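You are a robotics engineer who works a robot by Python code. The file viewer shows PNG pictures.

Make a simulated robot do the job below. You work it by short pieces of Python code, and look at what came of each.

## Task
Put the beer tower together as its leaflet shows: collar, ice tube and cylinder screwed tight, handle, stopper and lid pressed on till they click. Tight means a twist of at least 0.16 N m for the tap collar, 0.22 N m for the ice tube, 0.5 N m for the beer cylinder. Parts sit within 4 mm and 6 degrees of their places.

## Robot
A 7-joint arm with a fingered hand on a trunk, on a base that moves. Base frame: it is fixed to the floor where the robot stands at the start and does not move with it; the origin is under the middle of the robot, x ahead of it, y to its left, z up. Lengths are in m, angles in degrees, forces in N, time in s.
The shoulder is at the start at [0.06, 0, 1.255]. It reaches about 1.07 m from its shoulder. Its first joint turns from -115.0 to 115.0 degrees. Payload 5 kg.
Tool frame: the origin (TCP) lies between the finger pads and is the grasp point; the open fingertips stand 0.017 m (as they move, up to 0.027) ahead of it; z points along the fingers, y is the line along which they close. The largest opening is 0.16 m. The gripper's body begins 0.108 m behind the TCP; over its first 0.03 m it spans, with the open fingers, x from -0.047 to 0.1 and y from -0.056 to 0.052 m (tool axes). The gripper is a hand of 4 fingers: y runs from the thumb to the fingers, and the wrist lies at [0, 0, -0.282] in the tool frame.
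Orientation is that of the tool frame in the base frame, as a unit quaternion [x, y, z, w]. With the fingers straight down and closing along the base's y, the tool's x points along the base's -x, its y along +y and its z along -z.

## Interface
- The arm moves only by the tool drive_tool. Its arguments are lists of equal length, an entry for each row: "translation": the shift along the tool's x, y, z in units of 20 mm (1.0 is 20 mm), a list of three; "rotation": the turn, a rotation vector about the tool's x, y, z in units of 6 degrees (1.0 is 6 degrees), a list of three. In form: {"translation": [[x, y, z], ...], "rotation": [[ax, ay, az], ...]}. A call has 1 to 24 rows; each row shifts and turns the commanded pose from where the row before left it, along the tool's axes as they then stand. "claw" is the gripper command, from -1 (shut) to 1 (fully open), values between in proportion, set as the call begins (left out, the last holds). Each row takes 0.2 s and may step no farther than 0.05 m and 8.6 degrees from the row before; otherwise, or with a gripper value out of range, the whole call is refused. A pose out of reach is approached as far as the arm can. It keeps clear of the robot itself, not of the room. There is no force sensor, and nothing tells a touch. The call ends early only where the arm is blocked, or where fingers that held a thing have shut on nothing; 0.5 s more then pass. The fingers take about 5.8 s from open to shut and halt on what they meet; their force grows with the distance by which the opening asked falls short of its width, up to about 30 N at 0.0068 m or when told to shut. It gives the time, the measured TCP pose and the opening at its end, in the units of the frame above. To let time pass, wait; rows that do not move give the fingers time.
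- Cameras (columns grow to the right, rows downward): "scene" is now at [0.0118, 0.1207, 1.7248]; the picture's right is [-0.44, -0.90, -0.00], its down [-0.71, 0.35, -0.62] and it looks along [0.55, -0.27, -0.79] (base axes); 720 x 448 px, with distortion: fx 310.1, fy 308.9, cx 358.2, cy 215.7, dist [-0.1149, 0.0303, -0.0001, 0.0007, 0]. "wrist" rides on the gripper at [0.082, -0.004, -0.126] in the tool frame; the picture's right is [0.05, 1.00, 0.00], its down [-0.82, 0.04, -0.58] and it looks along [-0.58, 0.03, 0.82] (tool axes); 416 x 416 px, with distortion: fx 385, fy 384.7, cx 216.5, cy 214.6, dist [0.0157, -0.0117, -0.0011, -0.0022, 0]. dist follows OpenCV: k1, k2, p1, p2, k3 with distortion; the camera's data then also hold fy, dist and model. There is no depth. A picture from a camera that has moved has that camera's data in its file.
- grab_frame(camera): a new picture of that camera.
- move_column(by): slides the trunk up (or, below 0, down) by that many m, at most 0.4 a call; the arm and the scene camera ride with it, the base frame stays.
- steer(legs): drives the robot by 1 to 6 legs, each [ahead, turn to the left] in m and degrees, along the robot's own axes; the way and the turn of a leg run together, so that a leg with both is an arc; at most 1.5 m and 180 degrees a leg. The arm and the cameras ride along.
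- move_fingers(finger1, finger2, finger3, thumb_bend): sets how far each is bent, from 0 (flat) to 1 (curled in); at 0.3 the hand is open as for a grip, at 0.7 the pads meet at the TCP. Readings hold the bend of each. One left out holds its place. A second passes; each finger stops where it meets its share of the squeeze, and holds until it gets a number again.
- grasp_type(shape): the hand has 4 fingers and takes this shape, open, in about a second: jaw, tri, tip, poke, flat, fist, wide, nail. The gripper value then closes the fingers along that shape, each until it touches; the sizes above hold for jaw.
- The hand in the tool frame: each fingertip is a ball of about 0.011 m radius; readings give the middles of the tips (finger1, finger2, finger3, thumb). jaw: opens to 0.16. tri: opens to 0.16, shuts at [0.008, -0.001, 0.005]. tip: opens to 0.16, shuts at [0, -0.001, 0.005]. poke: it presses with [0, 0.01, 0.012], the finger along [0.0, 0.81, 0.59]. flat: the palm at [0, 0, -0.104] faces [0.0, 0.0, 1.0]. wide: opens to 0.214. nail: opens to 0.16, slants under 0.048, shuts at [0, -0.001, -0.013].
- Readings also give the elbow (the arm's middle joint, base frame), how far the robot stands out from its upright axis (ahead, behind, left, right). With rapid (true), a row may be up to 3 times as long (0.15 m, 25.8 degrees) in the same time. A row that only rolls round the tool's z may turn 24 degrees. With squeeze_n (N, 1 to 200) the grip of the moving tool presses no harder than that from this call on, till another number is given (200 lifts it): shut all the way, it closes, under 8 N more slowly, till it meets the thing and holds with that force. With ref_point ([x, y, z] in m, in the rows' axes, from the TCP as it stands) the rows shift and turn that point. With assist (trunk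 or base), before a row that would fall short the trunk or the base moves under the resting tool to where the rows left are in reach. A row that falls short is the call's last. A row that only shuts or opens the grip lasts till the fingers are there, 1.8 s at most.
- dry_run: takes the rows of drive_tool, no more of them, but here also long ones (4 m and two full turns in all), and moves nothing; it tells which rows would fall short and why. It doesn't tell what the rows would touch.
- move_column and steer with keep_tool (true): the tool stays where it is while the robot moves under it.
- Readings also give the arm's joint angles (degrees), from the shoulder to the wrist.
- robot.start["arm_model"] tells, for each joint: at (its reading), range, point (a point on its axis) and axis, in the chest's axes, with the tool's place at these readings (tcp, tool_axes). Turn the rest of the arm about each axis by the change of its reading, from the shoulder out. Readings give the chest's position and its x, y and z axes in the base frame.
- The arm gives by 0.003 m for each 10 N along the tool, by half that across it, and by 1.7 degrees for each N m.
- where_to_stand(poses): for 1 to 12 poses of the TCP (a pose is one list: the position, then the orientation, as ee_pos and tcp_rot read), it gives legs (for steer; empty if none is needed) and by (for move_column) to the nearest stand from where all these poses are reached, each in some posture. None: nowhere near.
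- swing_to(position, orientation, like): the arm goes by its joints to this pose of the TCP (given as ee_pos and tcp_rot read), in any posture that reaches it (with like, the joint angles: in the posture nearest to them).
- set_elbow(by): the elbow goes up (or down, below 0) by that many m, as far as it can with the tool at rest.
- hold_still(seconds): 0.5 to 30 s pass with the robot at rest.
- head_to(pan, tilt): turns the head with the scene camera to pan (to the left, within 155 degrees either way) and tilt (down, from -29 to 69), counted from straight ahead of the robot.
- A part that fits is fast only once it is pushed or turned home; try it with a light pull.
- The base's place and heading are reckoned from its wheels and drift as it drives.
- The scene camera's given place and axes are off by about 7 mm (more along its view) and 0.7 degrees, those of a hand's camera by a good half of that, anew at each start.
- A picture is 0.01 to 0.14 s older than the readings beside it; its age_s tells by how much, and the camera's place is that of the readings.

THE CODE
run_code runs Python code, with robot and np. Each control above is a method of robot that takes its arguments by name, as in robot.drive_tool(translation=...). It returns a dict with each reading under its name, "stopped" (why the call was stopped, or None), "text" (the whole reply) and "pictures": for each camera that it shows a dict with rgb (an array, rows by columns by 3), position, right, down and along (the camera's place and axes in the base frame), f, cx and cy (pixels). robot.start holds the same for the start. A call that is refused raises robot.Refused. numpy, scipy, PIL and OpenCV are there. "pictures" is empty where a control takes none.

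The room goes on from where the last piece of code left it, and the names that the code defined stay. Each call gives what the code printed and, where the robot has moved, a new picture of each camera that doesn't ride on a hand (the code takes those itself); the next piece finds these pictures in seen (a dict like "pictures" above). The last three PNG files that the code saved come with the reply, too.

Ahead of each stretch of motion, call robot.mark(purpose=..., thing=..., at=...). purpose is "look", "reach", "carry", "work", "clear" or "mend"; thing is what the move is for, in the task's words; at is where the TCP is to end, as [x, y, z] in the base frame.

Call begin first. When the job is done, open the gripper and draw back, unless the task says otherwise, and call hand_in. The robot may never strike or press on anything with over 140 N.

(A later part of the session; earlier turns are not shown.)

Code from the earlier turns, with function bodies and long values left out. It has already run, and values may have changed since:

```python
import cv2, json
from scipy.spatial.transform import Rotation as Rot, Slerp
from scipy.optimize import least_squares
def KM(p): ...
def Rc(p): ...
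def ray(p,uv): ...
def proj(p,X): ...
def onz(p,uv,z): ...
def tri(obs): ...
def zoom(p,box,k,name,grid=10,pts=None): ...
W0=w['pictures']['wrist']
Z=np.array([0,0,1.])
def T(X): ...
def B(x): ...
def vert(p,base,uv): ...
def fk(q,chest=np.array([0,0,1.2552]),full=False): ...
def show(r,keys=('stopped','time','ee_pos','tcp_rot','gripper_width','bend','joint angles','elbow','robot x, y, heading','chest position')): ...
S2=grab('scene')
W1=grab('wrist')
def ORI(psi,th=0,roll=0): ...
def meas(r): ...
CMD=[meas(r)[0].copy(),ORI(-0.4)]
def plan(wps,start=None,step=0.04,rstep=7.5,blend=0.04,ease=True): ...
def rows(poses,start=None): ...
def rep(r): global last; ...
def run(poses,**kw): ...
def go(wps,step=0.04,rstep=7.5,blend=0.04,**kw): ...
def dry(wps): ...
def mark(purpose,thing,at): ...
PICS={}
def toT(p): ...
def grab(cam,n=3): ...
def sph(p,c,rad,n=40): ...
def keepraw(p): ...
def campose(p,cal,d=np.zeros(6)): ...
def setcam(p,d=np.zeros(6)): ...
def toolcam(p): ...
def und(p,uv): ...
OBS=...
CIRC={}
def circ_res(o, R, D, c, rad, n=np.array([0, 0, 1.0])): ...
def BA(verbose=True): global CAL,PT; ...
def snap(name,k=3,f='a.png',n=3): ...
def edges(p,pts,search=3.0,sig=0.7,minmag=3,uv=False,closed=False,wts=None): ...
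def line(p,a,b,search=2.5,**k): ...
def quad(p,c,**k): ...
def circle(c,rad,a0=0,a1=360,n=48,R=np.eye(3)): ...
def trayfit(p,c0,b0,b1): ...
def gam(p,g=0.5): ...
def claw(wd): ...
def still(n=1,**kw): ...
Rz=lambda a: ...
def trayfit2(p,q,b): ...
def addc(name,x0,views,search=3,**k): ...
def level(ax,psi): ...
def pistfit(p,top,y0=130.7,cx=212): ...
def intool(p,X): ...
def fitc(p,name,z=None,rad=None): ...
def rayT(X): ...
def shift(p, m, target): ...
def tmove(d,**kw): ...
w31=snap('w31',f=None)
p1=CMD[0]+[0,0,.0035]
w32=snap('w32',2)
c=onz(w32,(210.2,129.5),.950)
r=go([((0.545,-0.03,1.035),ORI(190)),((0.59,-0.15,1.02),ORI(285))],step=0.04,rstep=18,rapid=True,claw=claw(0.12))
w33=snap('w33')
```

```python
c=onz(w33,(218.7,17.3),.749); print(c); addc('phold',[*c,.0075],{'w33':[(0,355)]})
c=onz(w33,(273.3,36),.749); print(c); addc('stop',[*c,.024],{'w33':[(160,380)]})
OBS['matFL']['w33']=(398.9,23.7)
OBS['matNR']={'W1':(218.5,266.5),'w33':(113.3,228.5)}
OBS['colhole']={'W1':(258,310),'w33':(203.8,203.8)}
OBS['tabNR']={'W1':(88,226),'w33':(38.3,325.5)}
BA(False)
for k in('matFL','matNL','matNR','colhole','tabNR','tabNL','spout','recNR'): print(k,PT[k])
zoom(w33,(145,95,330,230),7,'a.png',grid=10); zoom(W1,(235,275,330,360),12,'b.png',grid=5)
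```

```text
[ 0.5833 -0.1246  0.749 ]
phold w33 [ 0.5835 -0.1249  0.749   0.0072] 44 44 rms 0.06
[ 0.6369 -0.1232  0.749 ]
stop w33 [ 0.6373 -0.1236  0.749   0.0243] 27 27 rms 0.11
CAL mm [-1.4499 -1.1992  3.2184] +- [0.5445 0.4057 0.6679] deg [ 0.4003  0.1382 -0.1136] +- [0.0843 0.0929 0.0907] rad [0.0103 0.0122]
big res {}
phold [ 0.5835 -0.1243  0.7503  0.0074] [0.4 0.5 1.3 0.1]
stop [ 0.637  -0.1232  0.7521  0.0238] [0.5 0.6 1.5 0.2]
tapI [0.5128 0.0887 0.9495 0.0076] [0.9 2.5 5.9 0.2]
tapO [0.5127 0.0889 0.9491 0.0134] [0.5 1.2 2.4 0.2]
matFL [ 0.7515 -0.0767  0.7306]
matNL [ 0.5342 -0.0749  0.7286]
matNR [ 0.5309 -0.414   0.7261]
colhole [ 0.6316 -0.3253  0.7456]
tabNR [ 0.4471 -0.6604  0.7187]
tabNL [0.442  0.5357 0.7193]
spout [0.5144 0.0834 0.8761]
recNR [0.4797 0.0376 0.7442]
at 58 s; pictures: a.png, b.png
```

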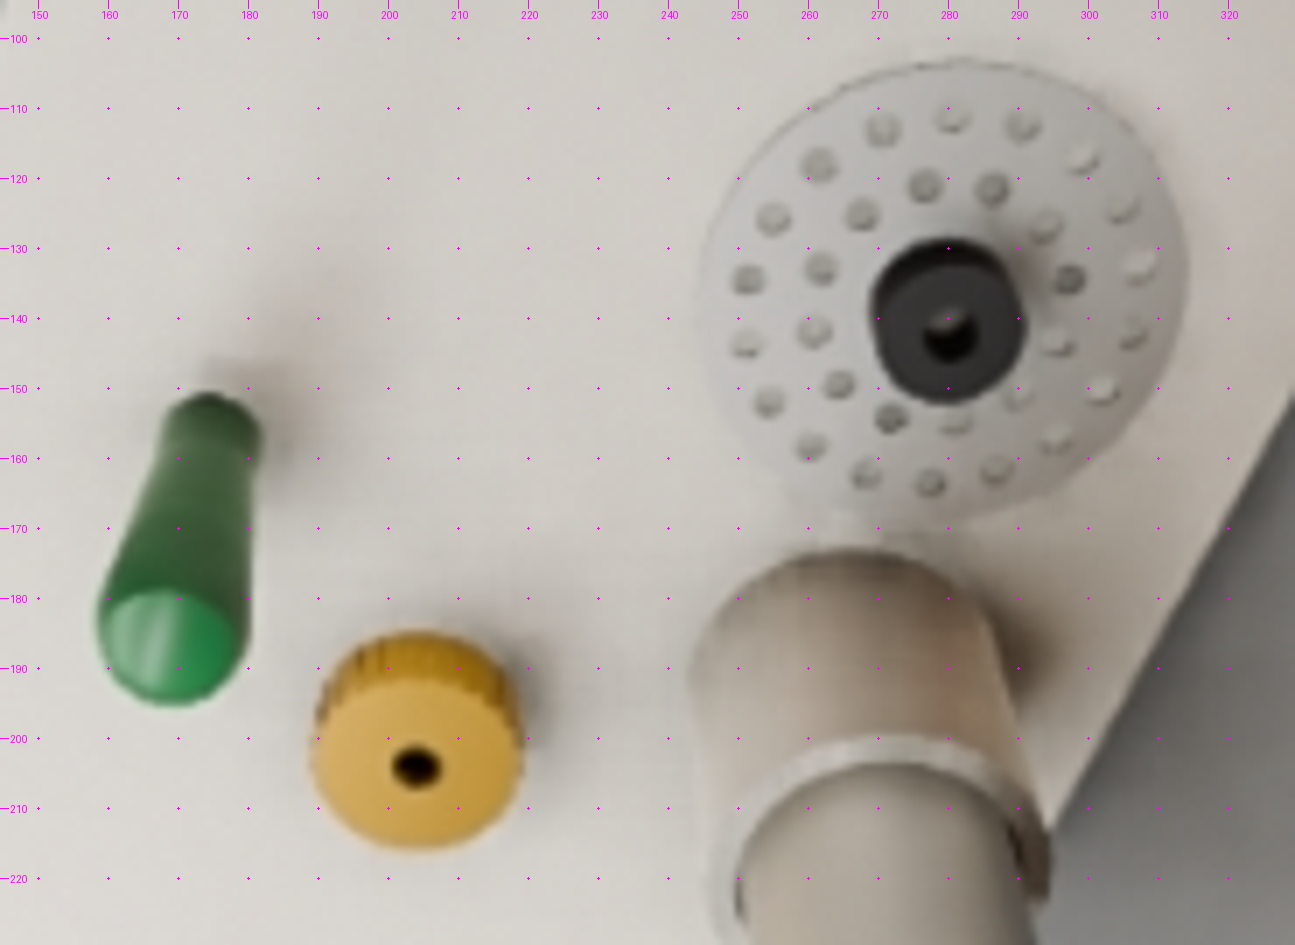

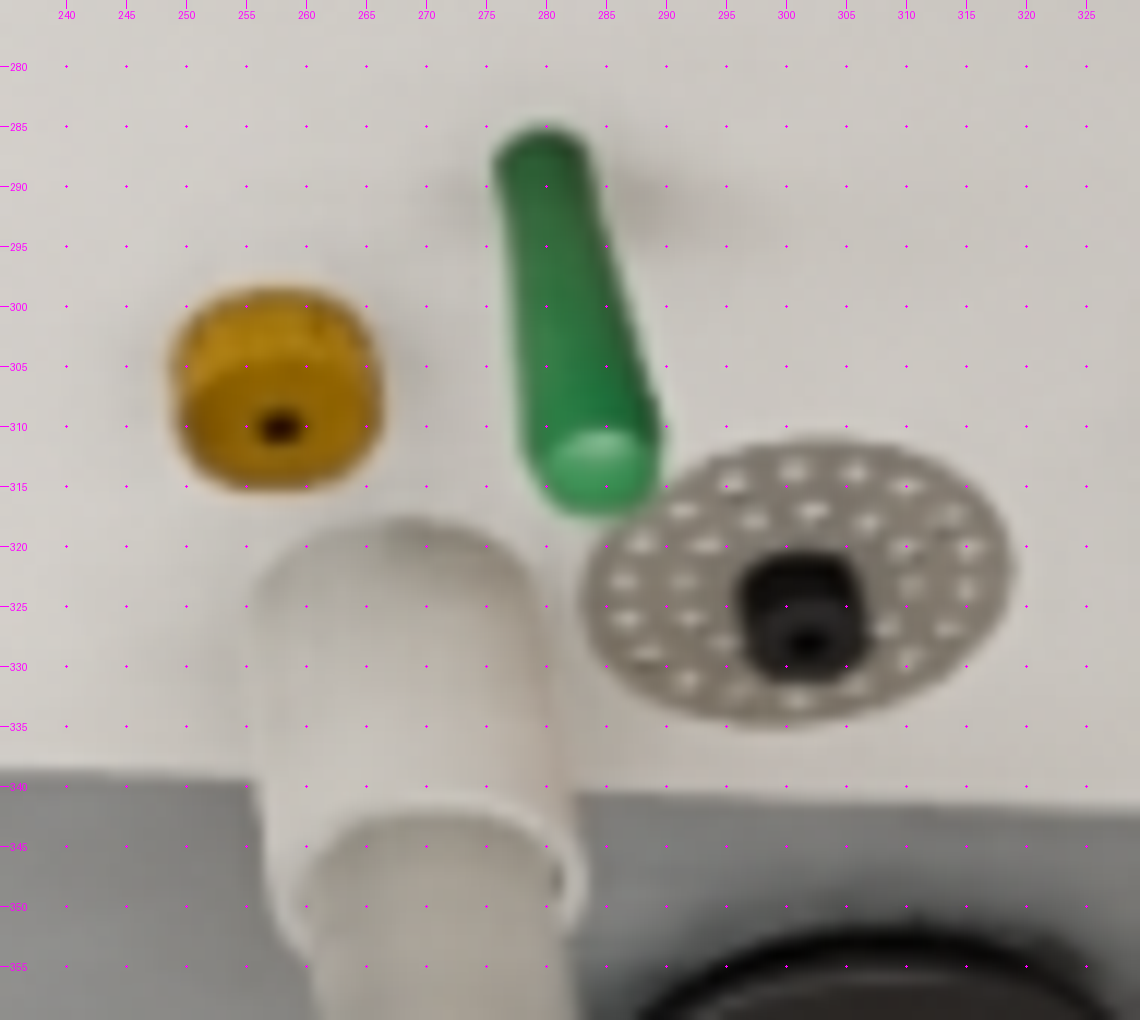

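```python
OBS['htop']={'W1':(284.3,313.8),'w33':(168.7,187)}; OBS['strhole']={'W1':(301.7,327.9),'w33':(280.2,142.3)}
for k in('htop','strhole'): print(k,tri([(PICS[v],uv) for v,uv in OBS[k].items()]))
ZM=0.727
print('hbase',onz(w33,(174.7,157.2),ZM),'holder base',onz(w33,(265,192.5),ZM),onz(w33,(243,191),ZM),'str',onz(w33,(279,137),ZM+.002),onz(w33,(314,133),ZM+.002),onz(w33,(291,142),.745))
hb=onz(w33,(265,192.5),ZM); print('holder top',vert(w33,hb,(270.5,219.5)))
tt=vert(w33,hb,(292.5,337)); print('tube top',tt,onz(w33,(265,339),tt[2]),onz(w33,(320.5,334),tt[2]))
print('collar',onz(w33,(188.7,203.5),.7456),onz(w33,(219.2,203.5),.7456),vert(w33,PT['colhole']+.0185*np.array([-.26,.96,0]),(204,184.7)))
print('handle',onz(w33,(158.5,184),.81),onz(w33,(180.3,184),.81))
print(tri([(w33,(292.5,337)),(W0,(141,401))]),tri([(w33,(292.5,337)),(S2,(490,217))]))
S4=grab('scene'); zoom(S4,(420,150,530,290),8,'a.png')
```

```text
htop (array([ 0.5822, -0.2846,  0.7968]), [0.0, 0.0])
strhole (array([ 0.689 , -0.2221,  0.7423]), [0.0003, 0.0003])
hbase [ 0.5821 -0.2848  0.727 ] holder base [ 0.7029 -0.2962  0.727 ] [ 0.6758 -0.3029  0.727 ] str [ 0.6889 -0.2211  0.729 ] [ 0.7248 -0.2041  0.729 ] [ 0.6992 -0.2167  0.745 ]
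holder top [ 0.7031 -0.296   0.786 ]
tube top [ 0.7025 -0.2964  0.9468] [ 0.6827 -0.3057  0.9468] [ 0.7218 -0.2861  0.9468]
collar [ 0.6138 -0.3307  0.7456] [ 0.6494 -0.3188  0.7456] [ 0.6259 -0.3078  0.7305]
handle [ 0.5711 -0.2764  0.81  ] [ 0.5916 -0.2695  0.81  ]
(array([ 0.7002, -0.2907,  0.9559]), [0.0038, 0.0038]) (array([ 0.6987, -0.2888,  0.9543]), [0.0011, 0.0011])
at 58 s; pictures: a.png
```

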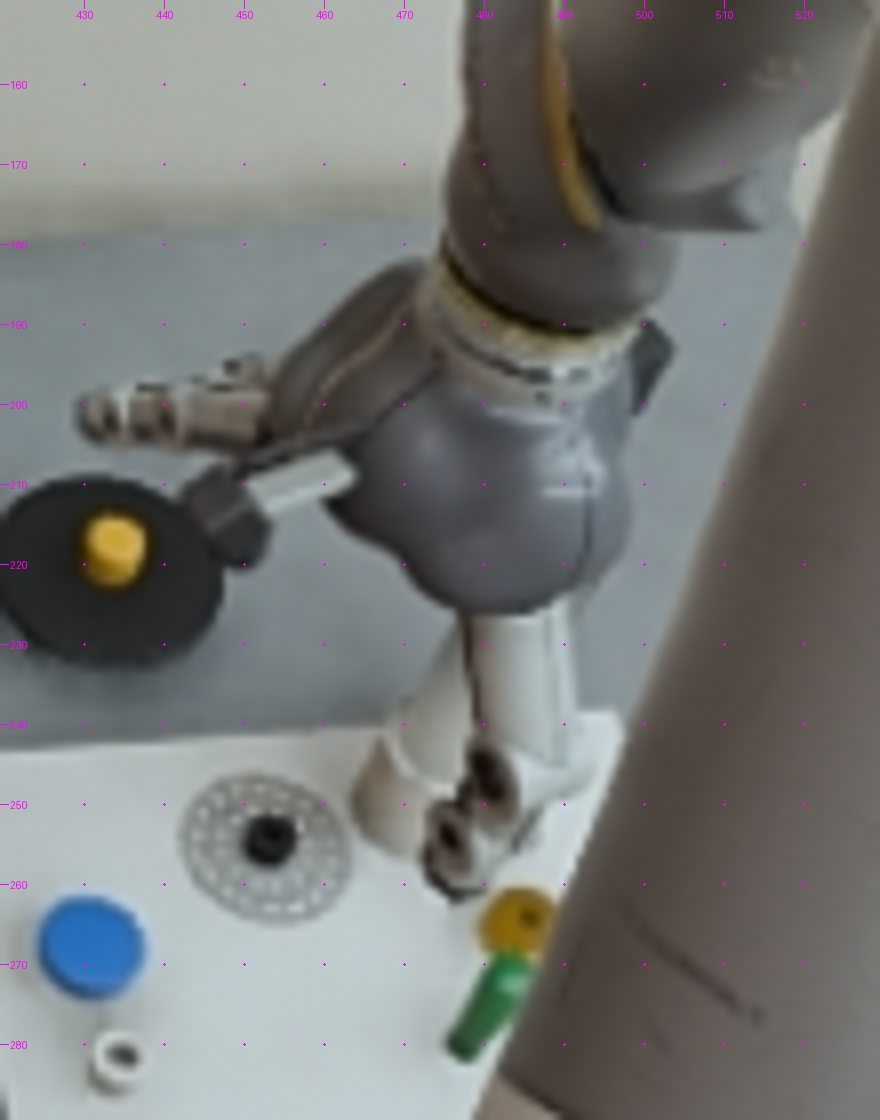

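```python
def onx(uv,x):
    o,d=ray(toolcam(w33),uv); return o+d*(x-o[0])/d[0]
print('thumb w50',onx((76,198),.0155),'shut',onx((139,198),.0155),onx((15,255),.0165))
print('fing w50',onx((376,207.5),.0125),'shut',onx((311,201),.0125),onx((405,278),.013))
print('r',onx((99,200),.0155)-onx((179,200),.0155),onx((280,203),.0125)-onx((341,209),.0125),onx((76,252),.0165)-onx((15,255),.0165))
print('w92',onx((24,198),.0155),onx((409,213),.0125))
```

```text
thumb w50 [ 0.0155 -0.045  -0.0228] shut [ 0.0155 -0.0261 -0.0212] [ 0.0165 -0.0512 -0.0509]
fing w50 [ 0.0125  0.0515 -0.0159] shut [ 0.0125  0.0301 -0.0136] [ 0.013   0.0473 -0.0499]
r [ 0.     -0.0242 -0.0021] [ 0.     -0.0199  0.002 ] [0.    0.014 0.002]
w92 [ 0.0155 -0.06   -0.0241] [ 0.0125  0.0617 -0.0183]
at 58 s; pictures: none, as the robot has not moved
```

```python
def chain(tipy,thumb=False,tipz=None):
    s_=-1 if thumb else 1; ty=abs(tipy)
    tz=tipz if tipz is not None else (0.004 if thumb else 0.006)
    a=np.radians(np.interp(ty,[.015,.038,.059,.093],[23,15,2,-25]) if thumb else np.interp(ty,[.012,.0345,.049,.091,.125],[42,37,28,-10,-43]))
    tip=np.array([ty,tz]); d=tip+.0275*np.array([np.sin(a),-np.cos(a)]); b=np.array([.04,-.105]); L=np.linalg.norm(d-b); e=(d-b)/L
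    l1,l2=.056,.04; x=min((L*L+l1*l1-l2*l2)/(2*L),l1); m=b+e*x+np.array([e[1],-e[0]])*np.sqrt(max(l1*l1-x*x,0))
    return [np.array([s_*q[0],q[1]]) for q in(tip,d,m,b)]
def handpts(wd,shape='jaw'):
    S_=[]
    def add(x,ch,rs):
        for i in range(3):
            for t in np.linspace(0,1,6): q=ch[i]*(1-t)+ch[i+1]*t; S_.append([x,q[0],q[1],rs[i]*(1-t)+rs[i+1]*t])
    add(0,chain(wd/2+.013,True),[.012,.016,.018,.018]); add(0,chain(wd/2+.01),[.0105,.013,.014,.014])
    for x in(.03,-.03): add(x,chain(wd/2+.01) if shape=='jaw' else chain(.125,tipz=-.015),[.0105,.013,.014,.014])
    for z in np.linspace(-.108,-.165,5):
        for a in np.radians(np.arange(180,361,10)): S_.append([.049*np.cos(a),.057*np.sin(a),z,0])
        for y in np.linspace(0,.055,7): S_+= [[.049,y,z,0],[-.049,y,z,0]]
        for x in np.linspace(-.049,.049,11): S_.append([x,.055,z,0])
    for x in(.06,.07,.082): S_.append([x,-.004,-.128,.022])
    for z in np.linspace(-.2,-.3,6): S_.append([0,0,z,.052])
    return np.array(S_)
def clear(pos,R,H,cyls):
    X=pos+H[:,:3]@R.T; o=[]
    for u,v,z0,z1,rad in cyls:
        dr=np.hypot(X[:,0]-u,X[:,1]-v)-rad; dz=np.maximum(X[:,2]-z1,z0-X[:,2])
        o.append((np.where((dr>0)&(dz>0),np.hypot(dr,dz),np.maximum(dr,dz))-H[:,3]).min())
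    return np.array(o)
CY=[(.5822,-.2846,.7,.797,.0115),(.7027,-.2962,.7,.952,.022),(.7027,-.2962,.7,.786,.028)]
colc=np.array([.6316,-.3253,.7405])
for shp in('jaw','tip'):
  H=handpts(.05,shp)
  for th in(-10,-6,0,4,6,8,10,14):
    best=[]
    for psi in range(0,360,2):
        R=ORI(psi,th,-1.5); pos=colc-R@[0,0,.005]; c=clear(pos,R,H,CY); best.append((round(c.min()*1e3,1),psi,np.round(c*1e3),round(((pos+H[:,:3]@R.T)[:,2]-H[:,3]).min()-ZM,4)))
    best.sort(key=lambda b:-b[0]); b2=[b for b in best if abs((b[1]-best[0][1]+180)%360-180)>30]; print(shp,th,best[0],b2[0])
```

```text
jaw -10 (np.float64(9.3), 150, array([35.,  9.,  9.]), np.float64(-0.0023)) (np.float64(-7.8), 242, array([-8., -2., -8.]), np.float64(-0.0023))
jaw -6 (np.float64(7.7), 152, array([36.,  8.,  9.]), np.float64(-0.0002)) (np.float64(-10.9), 242, array([-11.,  -3.,  -9.]), np.float64(-0.0002))
jaw 0 (np.float64(-0.7), 160, array([38., -1., 12.]), np.float64(0.0015)) (np.float64(-2.1), 356, array([-0., -2.,  0.]), np.float64(0.0015))
jaw 4 (np.float64(-0.9), 354, array([ 1.,  5., -1.]), np.float64(0.0008)) (np.float64(-9.6), 142, array([ 28.,  -9., -10.]), np.float64(0.0008))
jaw 6 (np.float64(-0.7), 354, array([ 0.,  5., -1.]), np.float64(-0.0002)) (np.float64(-10.5), 32, array([-10.,  18.,  28.]), np.float64(-0.0002))
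jaw 8 (np.float64(-0.5), 354, array([ 0.,  5., -1.]), np.float64(-0.0013)) (np.float64(-9.9), 92, array([ -9.,  -5., -10.]), np.float64(-0.0013))
jaw 10 (np.float64(-0.4), 354, array([-0.,  6., -0.]), np.float64(-0.0023)) (np.float64(-8.4), 92, array([-8., -3., -8.]), np.float64(-0.0023))
jaw 14 (np.float64(-1.1), 352, array([ 0.,  5., -1.]), np.float64(-0.0043)) (np.float64(-6.6), 92, array([-7.,  1., -5.]), np.float64(-0.0043))
tip -10 (np.float64(9.3), 150, array([41.,  9.,  9.]), np.float64(0.0015)) (np.float64(0.4), 250, array([ 0.,  1., 11.]), np.float64(0.0015))
tip -6 (np.float64(7.7), 152, array([41.,  8.,  9.]), np.float64(0.0015)) (np.float64(-4.9), 248, array([-5., -5., 10.]), np.float64(0.0015))
tip 0 (np.float64(4.1), 10, array([10.,  4., 39.]), np.float64(0.0015)) (np.float64(-0.7), 160, array([38., -1., 12.]), np.float64(0.0015))
tip 4 (np.float64(10.6), 6, array([11., 11., 36.]), np.float64(0.0015)) (np.float64(3.5), 76, array([3., 5., 4.]), np.float64(0.0015))
tip 6 (np.float64(12.6), 0, array([13., 13., 33.]), np.float64(0.0015)) (np.float64(4.3), 76, array([4., 8., 5.]), np.float64(0.0015))
tip 8 (np.float64(14.2), 356, array([14., 14., 30.]), np.float64(0.0015)) (np.float64(5.2), 76, array([ 5., 11.,  7.]), np.float64(0.0015))
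tip 10 (np.float64(16.0), 352, array([16., 16., 28.]), np.float64(0.0015)) (np.float64(6.2), 76, array([ 6., 14.,  8.]), np.float64(0.0015))
tip 14 (np.float64(18.0), 344, array([18., 18., 23.]), np.float64(0.0015)) (np.float64(8.5), 76, array([ 9., 16., 10.]), np.float64(0.0015))
at 58 s; pictures: none, as the robot has not moved
```

```python
Rc_=ORI(0,7,-2); pc=colc-Rc_@[0,-.001,.005]
H=handpts(.052,'tip')
path=plan([(pc-Rc_[:,2]*.23,Rc_),(pc-Rc_[:,2]*.075,Rc_)],step=.04,blend=.06)
print(np.array([clear(p,R,handpts(.12,'tip'),CY) for p,R in path]).min(0),np.array([clear(pc-Rc_[:,2]*d,Rc_,H,CY) for d in np.linspace(0,.23,24)]).min(0))
mark('reach','tap collar',pc)
r=run(path,claw=claw(.052),squeeze_n=12)
w34=snap('w34'); print(r['fingertips'])
```

```text
[0.0314 0.0236 0.0581] [0.0127 0.0146 0.0331]
t 61.1 stop None pos [ 0.6219 -0.3281  0.819 ] err mm [ 0.1 -1.  -0.9] rot err [0.09 0.18 0.13] w 0.0514 q [53.0, 57.7, 15.1, 98.1, -23.7, 26.3, -126.9] elbow [ 0.3914 -0.2457  1.4297] chest z 1.2546
[[0.03, 0.1252, -0.0146], [0.0, 0.0356, 0.0067], [-0.0305, 0.119, -0.0093], [0.0002, -0.0391, 0.0036]]
at 61 s; pictures: scene, a.png
```

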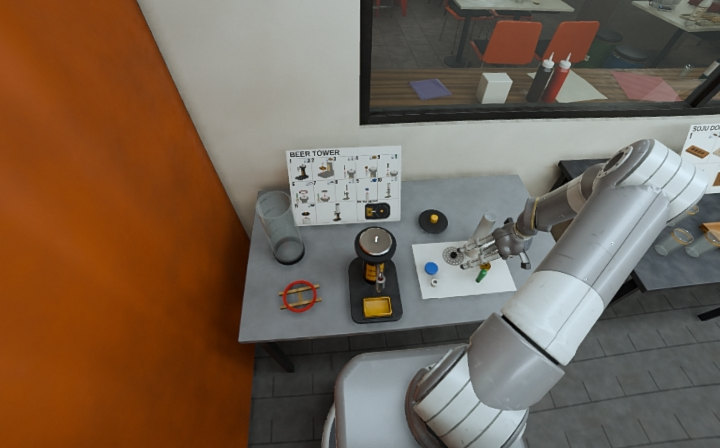

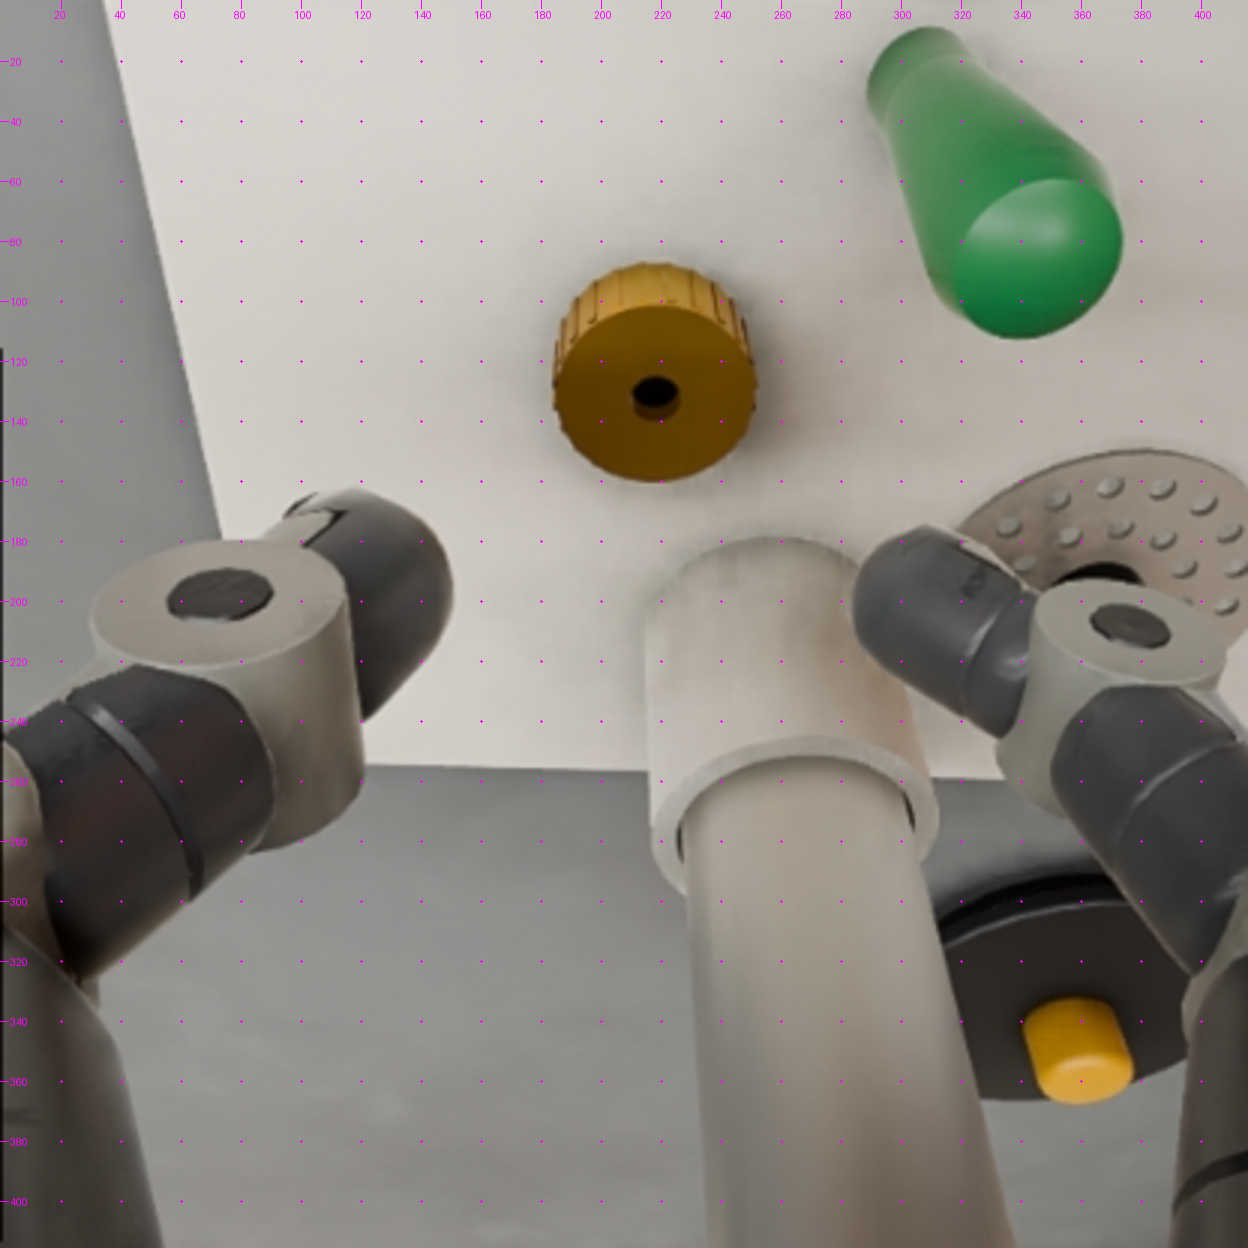

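```python
c=onz(w34,(218,132),.7456); print(c)
addc('col',[*c,.0183],{'w34':[(0,355)],'w33':[(0,355)]})
addc('colH',[*c,.0045],{'w34':[(0,355)],'w33':[(0,355)]},search=2)
OBS['lidknob']['w34']=(361,359.3)
BA(False)
cc=CIRC['col']['x0']; print('bottom',vert(w34,cc[:3]-[cc[3],0,0],(217.5,87)),PT['lidknob'])
zoom(w34,(175,78,262,168),10,'a.png',grid=5,pts=np.vstack([circle(cc,cc[3]),circle(cc,.0045)]))
```

```text
[ 0.6325 -0.3256  0.7456]
col w34 [ 0.6328 -0.3255  0.7456  0.0181] 41 44 rms 0.28
col w33 [ 0.6317 -0.3253  0.7456  0.0182] 41 44 rms 0.24
colH w34 [ 0.6328 -0.3255  0.7456  0.0044] 44 44 rms 0.33
colH w33 [ 0.632  -0.3256  0.7456  0.0038] 44 44 rms 0.05
CAL mm [-1.3731 -1.2082  3.0994] +- [0.5325 0.4006 0.6227] deg [ 0.3851  0.1272 -0.1663] +- [0.0819 0.0909 0.0865] rad [0.0103 0.0122]
big res {}
phold [ 0.5835 -0.1245  0.7508  0.0074] [0.4 0.5 1.2 0.1]
stop [ 0.637  -0.1233  0.7526  0.0238] [0.5 0.5 1.4 0.2]
tapI [0.5128 0.0889 0.9491 0.0076] [0.9 2.5 5.9 0.2]
tapO [0.5126 0.0891 0.9487 0.0134] [0.5 1.2 2.4 0.2]
col [ 0.632  -0.3255  0.7461  0.018 ] [0.7 0.6 1.5 0.1]
colH [ 0.6319 -0.3255  0.7463  0.0043] [0.7 0.6 1.5 0.1]
bottom [ 0.6141 -0.3265  0.7285] [ 0.8498 -0.1809  0.7611]
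at 61 s; pictures: a.png
```

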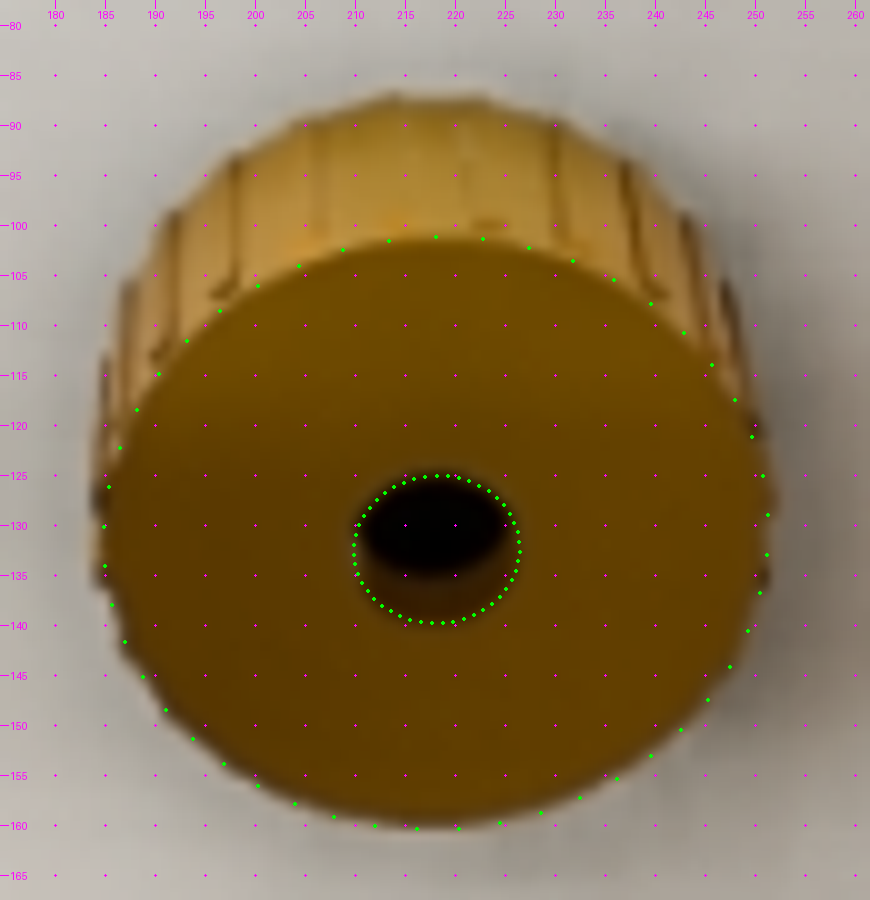

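```python
pc=np.array([0.6321,-0.3255,0.7403])-Rc_@[0,-.001,.005]
off=w34['tool'][0]-w34['cmd'][0]; print(off)
r=go([(pc-off*.7,Rc_)],step=.02,claw=claw(.048))
w35=snap('w35',2); print(r['fingertips'])
addc('col',CIRC['col']['x0'],{'w35':[(-60,60),(120,240)]},search=5); BA(False)
print(intool(w35,CIRC['col']['x0']),intool(w35,CIRC['col']['x0'][:3]-[0,0,.0057]))
```

```text
[-0.0005 -0.001  -0.    ]
t 62.6 stop None pos [ 0.631  -0.3246  0.7479] err mm [-0.8 -0.6  2.6] rot err [-0.37  0.2  -0.01] w 0.0486 q [50.3, 67.0, 13.0, 92.0, -24.2, 21.8, -123.9] elbow [ 0.4192 -0.2542  1.3703] chest z 1.2547
[[0.0299, 0.1217, -0.0115], [-0.0005, 0.0336, 0.0055], [-0.0297, 0.1223, -0.0124], [-0.0001, -0.0349, 0.004]]
col w35 [ 0.6318 -0.3248  0.746   0.0179] 30 30 rms 0.17
CAL mm [-1.54   -1.2028  3.1827] +- [0.5131 0.3968 0.6069] deg [ 0.3914  0.1544 -0.1583] +- [0.0785 0.0875 0.0845] rad [0.0103 0.0121]
big res {}
phold [ 0.5836 -0.1244  0.7505  0.0074] [0.4 0.4 1.2 0.1]
stop [ 0.6371 -0.1232  0.7523  0.0238] [0.5 0.5 1.4 0.2]
tapI [0.5128 0.0889 0.9492 0.0076] [0.9 2.5 5.9 0.2]
tapO [0.5127 0.0891 0.9487 0.0134] [0.5 1.2 2.4 0.2]
col [ 0.6322 -0.3253  0.7458  0.018 ] [0.7 0.5 1.1 0.1]
colH [ 0.6321 -0.3253  0.7461  0.0043] [0.7 0.5 1.2 0.1]
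[-0.0007 -0.0004  0.0027] [-0.     -0.0006  0.0084]
at 63 s; pictures: scene, a.png
```

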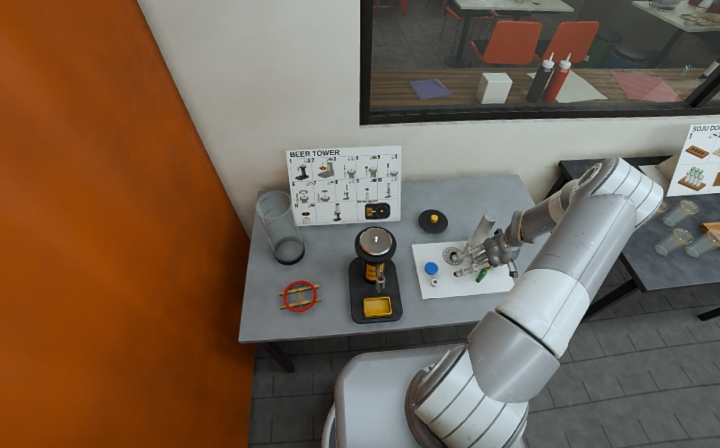

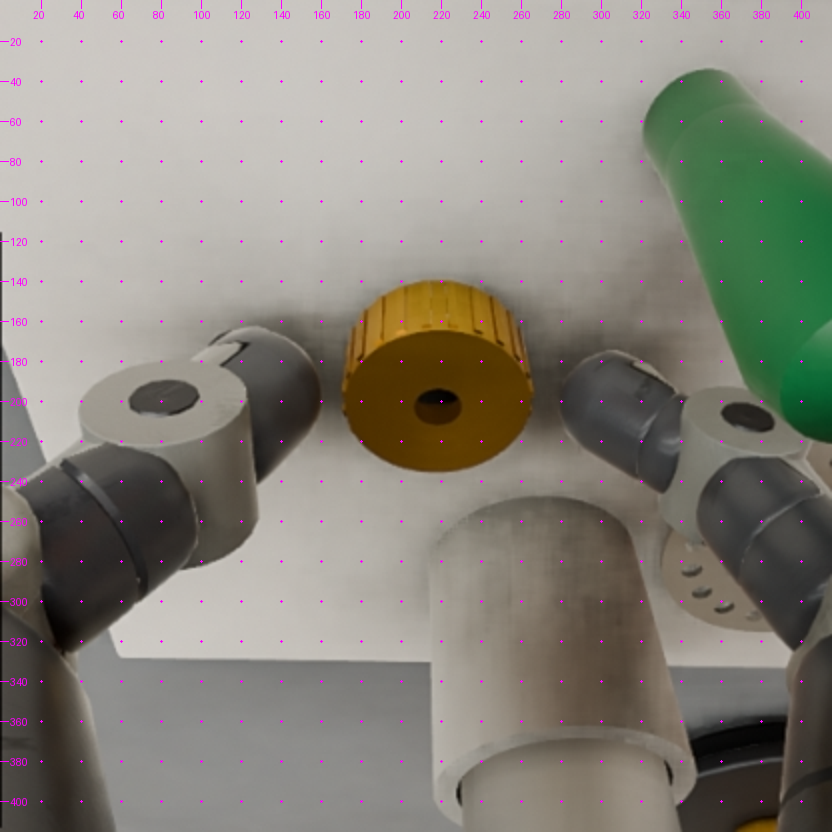

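```python
Rc_=ORI(0,7,-1); p1=CMD[0]+[0,0,.0015]
r=run([(p1,Rc_)]*5,claw=claw(.026),squeeze_n=12); print(r['fingertips'])
w36=snap('w36',2); zoom(w36,(130,120,310,260),6,'b.png')
```

```text
t 64.1 stop None pos [ 0.6319 -0.3233  0.7476] err mm [0.1 0.7 0.8] rot err [-0.08  0.16  0.18] w 0.0329 q [49.4, 66.6, 12.3, 92.6, -24.1, 20.9, -122.9] elbow [ 0.4226 -0.2492  1.3733] chest z 1.2545
[[0.0302, 0.1042, 0.0009], [-0.0003, 0.0257, 0.0064], [-0.0304, 0.1019, 0.0013], [-0.0003, -0.0292, 0.0037]]
at 64 s; pictures: scene, a.png, b.png
```

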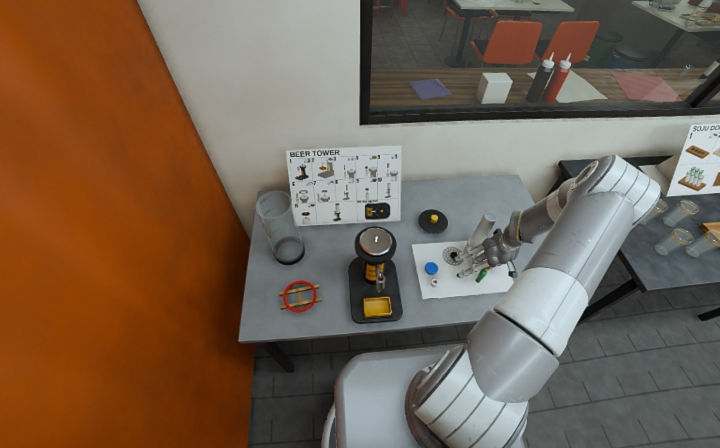

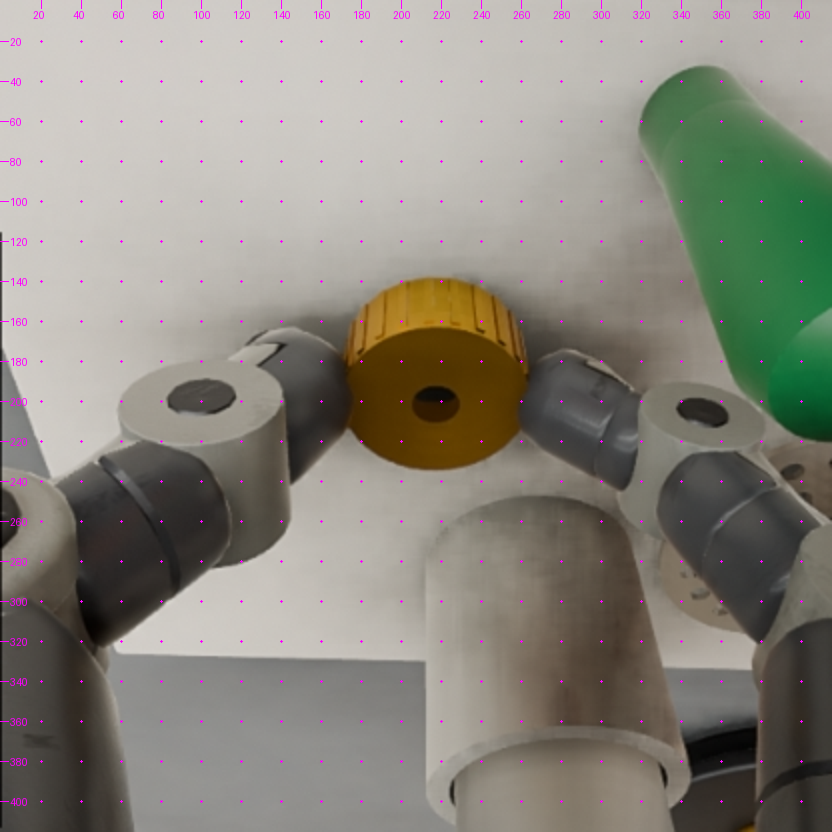

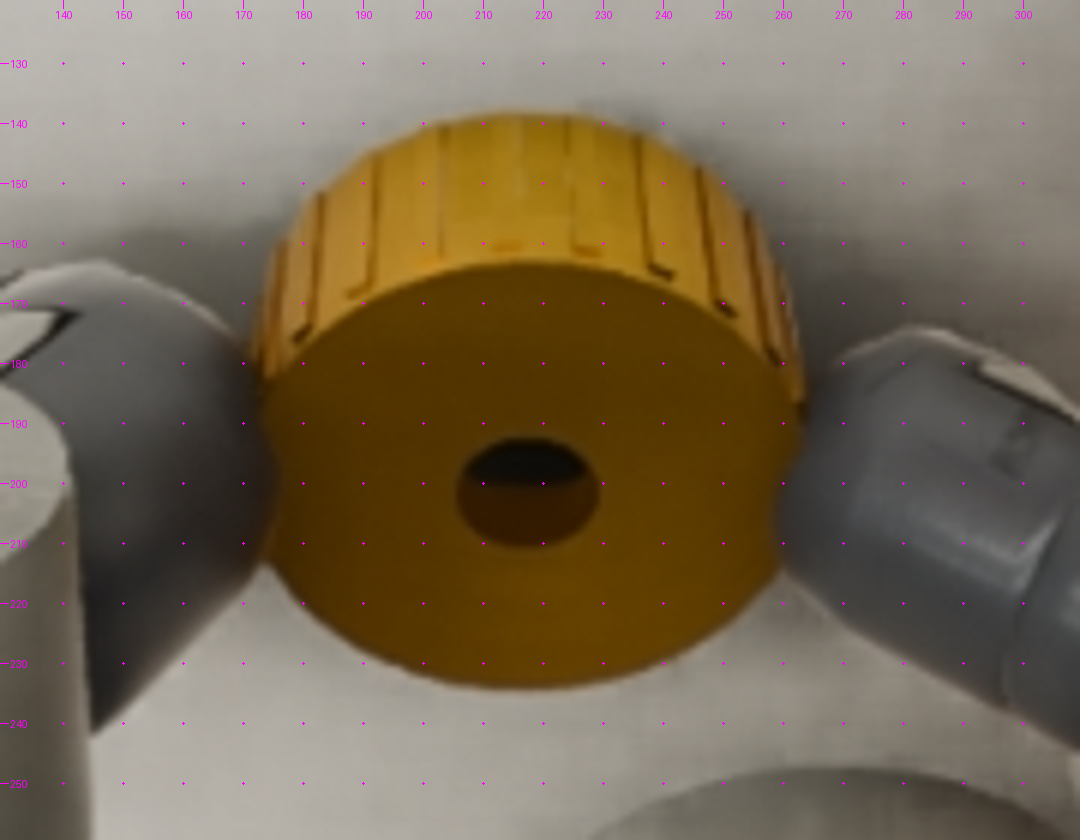

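```python
def colfit(p,c0=(217.3,201.5),arcs=[(-55,55),(125,235)],n0=None,rad=.018):
    tc=toolcam(p); n0=ORI(0,7,-1).T@Z if n0 is None else n0
    o,d=ray(tc,c0); c=o+d*(0.003-o[2])/d[2]; x=np.r_[c,0,0]
    def Rn(x): return Rot.align_vectors([n0+[x[3],x[4],0]],[[0,0,-1]])[0].as_matrix()@np.diag([-1,1,-1])
    for sr in(3,1.5):
        R=Rn(x); e=np.vstack([edges(tc,circle(x,rad,a,b,16,R),sr) for a,b in arcs]); eh=edges(tc,circle(x,.0045,0,350,20,R),1.5); eb=edges(tc,circle(x[:3]-R[:,2]*.0165,.0185,130,230,14,R),sr)
        D,Dh,Db=und(p,e),und(p,eh),und(p,eb)
        def f(y):
            n=Rn(y)[:,2]; return np.r_[circ_res(tc['position'],Rc(tc),D,y[:3],rad,n),.5*circ_res(tc['position'],Rc(tc),Dh,y[:3],.0045,n),.6*circ_res(tc['position'],Rc(tc),Db,y[:3]-n*.0165,.0185,n)]
        so=least_squares(f,x,x_scale=1e-3,loss='soft_l1',f_scale=.4); x=so.x
    n=Rn(x)[:,2]; print('collar top',x[:3]*1e3,'tilt',np.degrees(x[3:]),'rms',so.fun.std().round(2)); return x[:3],n
colfit(w36)
mark('carry','tap collar',(0.513,0.089,0.96))
r=tmove([0,0,-.03],step=.008); print(r['fingertips'])
w37=snap('w37',f=None); zoom(w37,(130,120,310,260),6,'b.png'); colfit(w37)
```

```text
collar top [-0.5267 -0.8203  3.3089] tilt [ 0.3938 -0.0242] rms 0.09
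t 65.6 stop None pos [ 0.6275 -0.3249  0.7759] err mm [-0.6 -0.4 -0.7] rot err [-0.08  0.16  0.18] w 0.0325 q [50.5, 62.8, 13.1, 95.4, -24.4, 22.3, -123.4] elbow [ 0.4118 -0.2461  1.3955] chest z 1.2545
[[0.0302, 0.0949, 0.0055], [0.0001, 0.0249, 0.0044], [-0.0299, 0.0948, 0.0047], [-0.0004, -0.0286, 0.0033]]
collar top [-0.5607 -0.6914  3.4555] tilt [0.9171 0.7711] rms 0.12
at 66 s; pictures: scene, b.png
```

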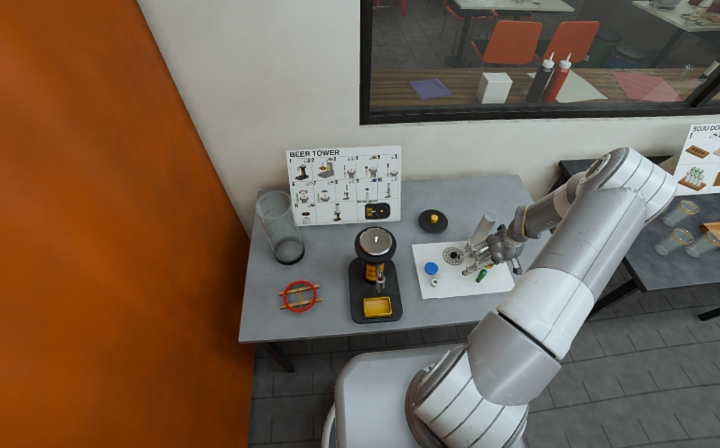

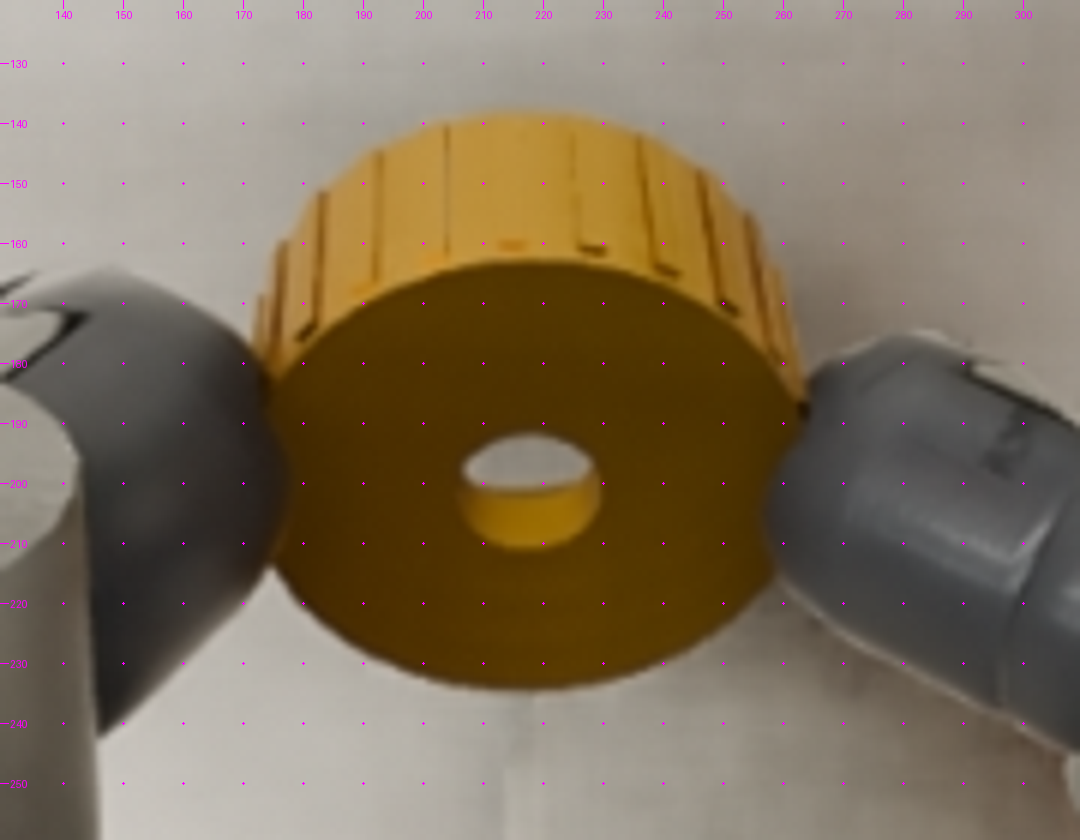

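```python
r=tmove([0,0,-.03],step=.008); print(r['fingertips'])
w38=snap('w38',f=None); zoom(w38,(130,120,310,260),6,'b.png'); colfit(w38)
def disc(p,c):
    t=np.linspace(0,2*np.pi,30); e=edges(p,np.c_[c[0]+c[2]*np.cos(t),c[1]+c[3]*np.sin(t)],4,uv=True); return np.round(cv2.fitEllipse(e.astype(np.float32))[0],2)
for p in(w36,w37,w38): print(disc(p,(101.5,197.5,17,8.5)),disc(p,(350,205.5,13,7.5)))
```

```text
t 66.9 stop None pos [ 0.6245 -0.3245  0.8062] err mm [ 0.   0.6 -0.1] rot err [-0.08  0.16  0.18] w 0.0314 q [51.5, 58.8, 14.1, 97.9, -24.6, 24.1, -124.0] elbow [ 0.3992 -0.2445  1.4217] chest z 1.2545
[[0.0299, 0.0942, 0.0056], [0.0003, 0.0254, 0.0059], [-0.0299, 0.0948, 0.0047], [-0.0004, -0.0286, 0.0033]]
collar top [-0.5929 -0.5484  3.7197] tilt [0.7785 1.4741] rms 0.13
[100.46 198.06] [351.13 205.56]
[101.87 198.36] [350.04 205.52]
[102.53 198.32] [349.52 205.12]
at 67 s; pictures: scene, b.png
```

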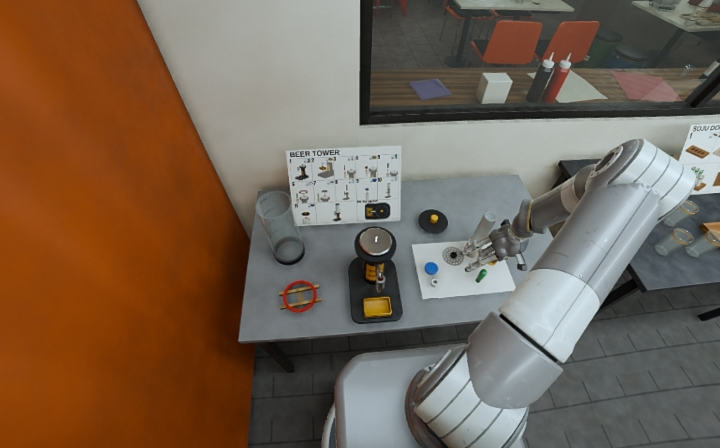

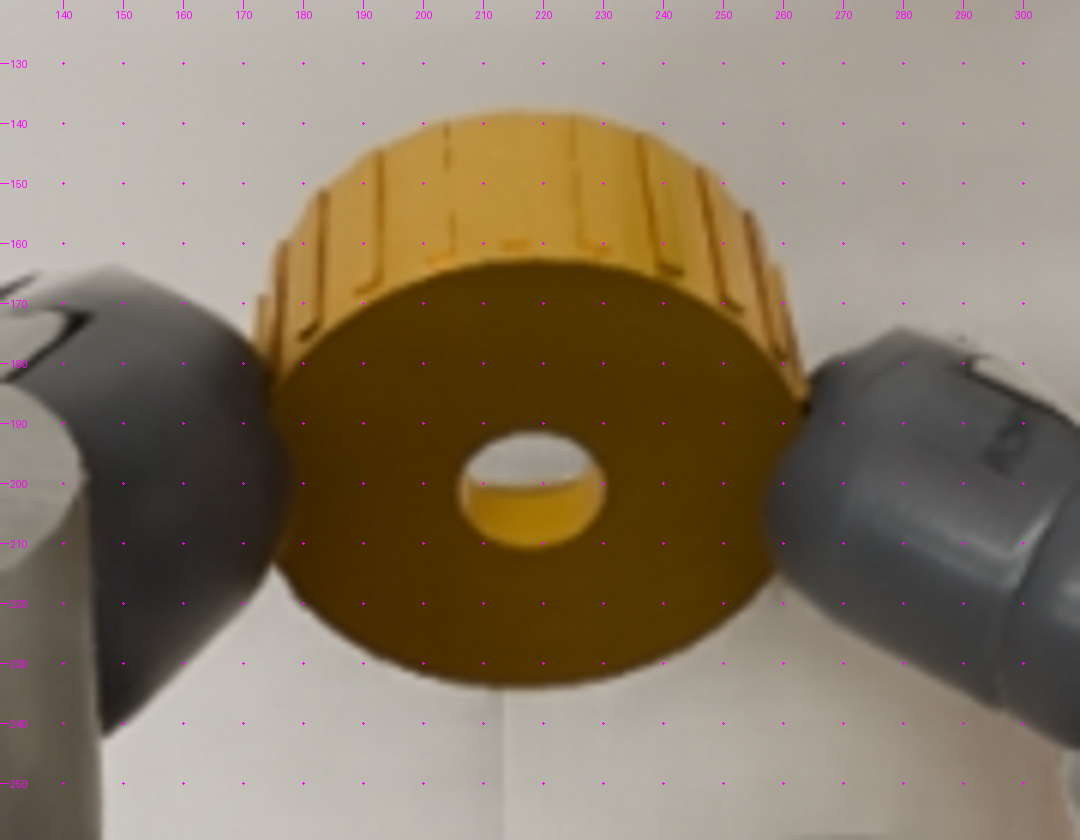

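```python
path=plan([((0.615,-0.322,0.84),CMD[1]),((0.575,-0.25,0.845),CMD[1]),((0.57,-0.14,0.84),CMD[1])],step=.045,blend=.02)
print(len(path),np.array([clear(p,R,handpts(.032,'tip'),CY) for p,R in path]).min(0))
r=run(path,squeeze_n=4); print(r['fingertips'])
w39=snap('w39',f=None); zoom(w39,(130,120,310,260),6,'b.png'); colfit(w39)
for p in(w38,w39): print(disc(p,(101.5,197.5,17,8.5)),disc(p,(350,205.5,13,7.5)))
```

```text
7 [0.0254 0.0259 0.0533]
t 68.8 stop None pos [ 0.5691 -0.1399  0.8401] err mm [-0.9  0.1  0.1] rot err [-0.08  0.16  0.18] w 0.0326 q [31.7, 44.9, 6.8, 126.8, -17.4, 3.4, -101.9] elbow [ 0.4315 -0.1293  1.4984] chest z 1.2545
[[0.03, 0.1037, -0.0002], [0.0003, 0.0254, 0.0059], [-0.0298, 0.1037, -0.0004], [-0.0003, -0.0288, 0.0036]]
collar top [-0.527  -0.7052  4.1185] tilt [1.241  0.4723] rms 0.17
[102.53 198.32] [349.52 205.12]
[100.86 197.53] [351.31 205.44]
at 69 s; pictures: scene, b.png
```

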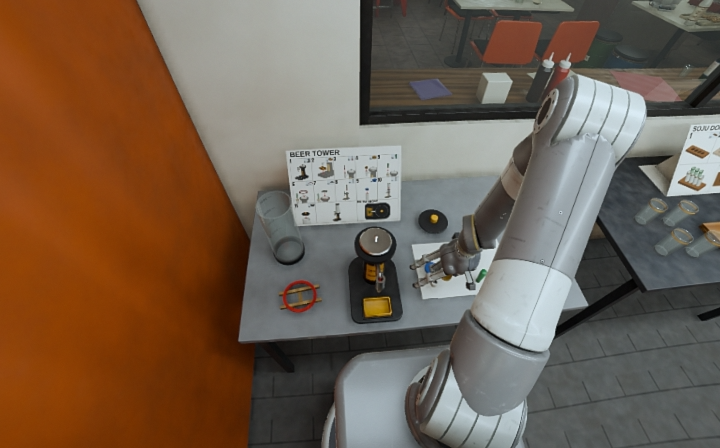

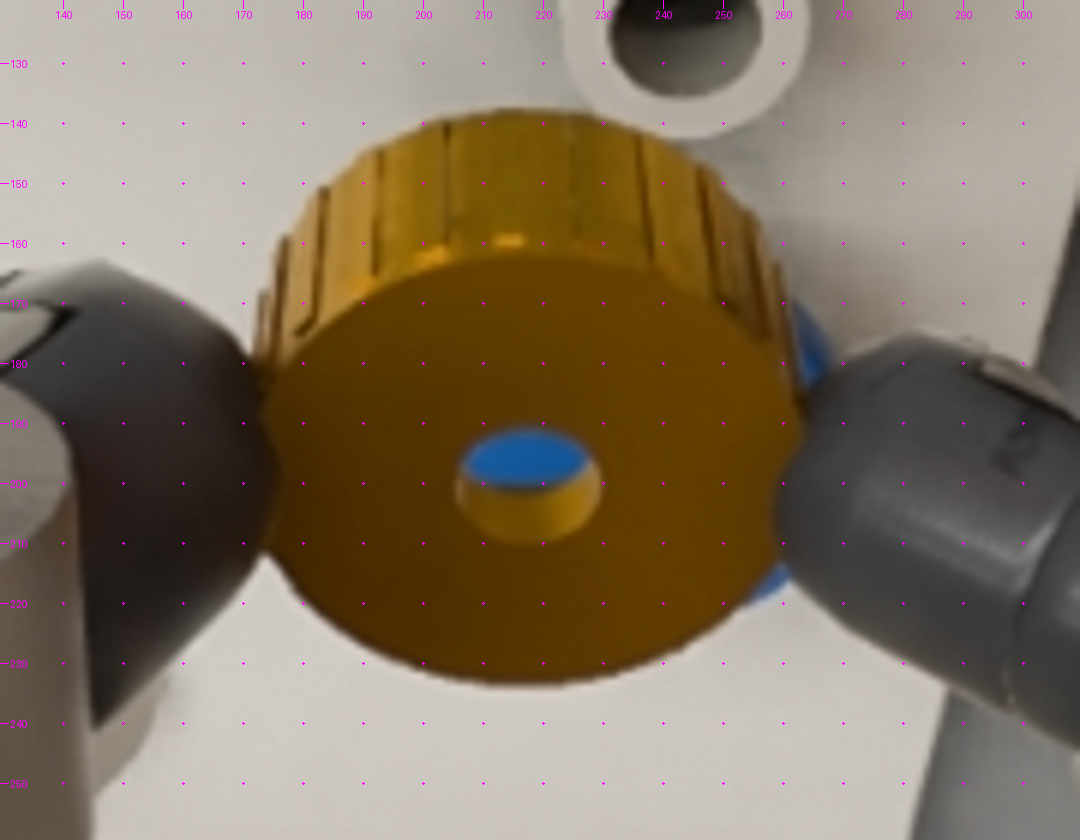

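```python
cT,nT=colfit(w39)
Rk=level(-nT,45); tap=CIRC['tapO']['x0'][:3].copy()
r=go([((0.535,-0.11,1.0),level(-nT,25)),((0.52,-0.04,1.065),level(-nT,35)),(np.array([tap[0],tap[1],1.06])-Rk@cT,Rk)],step=.045,blend=.05)
w40=snap('w40',2); zoom(w40,(160,50,280,240),6,'b.png'); colfit(w40)
print(disc(w40,(101.5,197.5,17,8.5)),disc(w40,(350,205.5,13,7.5)))
```

```text
collar top [-0.527  -0.7052  4.1185] tilt [1.241  0.4723] rms 0.17
t 71.3 stop None pos [0.5116 0.0884 1.0635] err mm [-0.  -0.5 -0.6] rot err [-0.37  0.06  0.07] w 0.0326 q [43.5, 4.6, 51.8, 141.1, -8.2, 37.6, -138.2] elbow [0.2396 0.01   1.6347] chest z 1.2545
collar top [-0.3384 -0.7899  3.7894] tilt [2.1329 0.3849] rms 0.3
[100.61 197.61] [351.3  205.63]
at 71 s; pictures: scene, a.png, b.png
```

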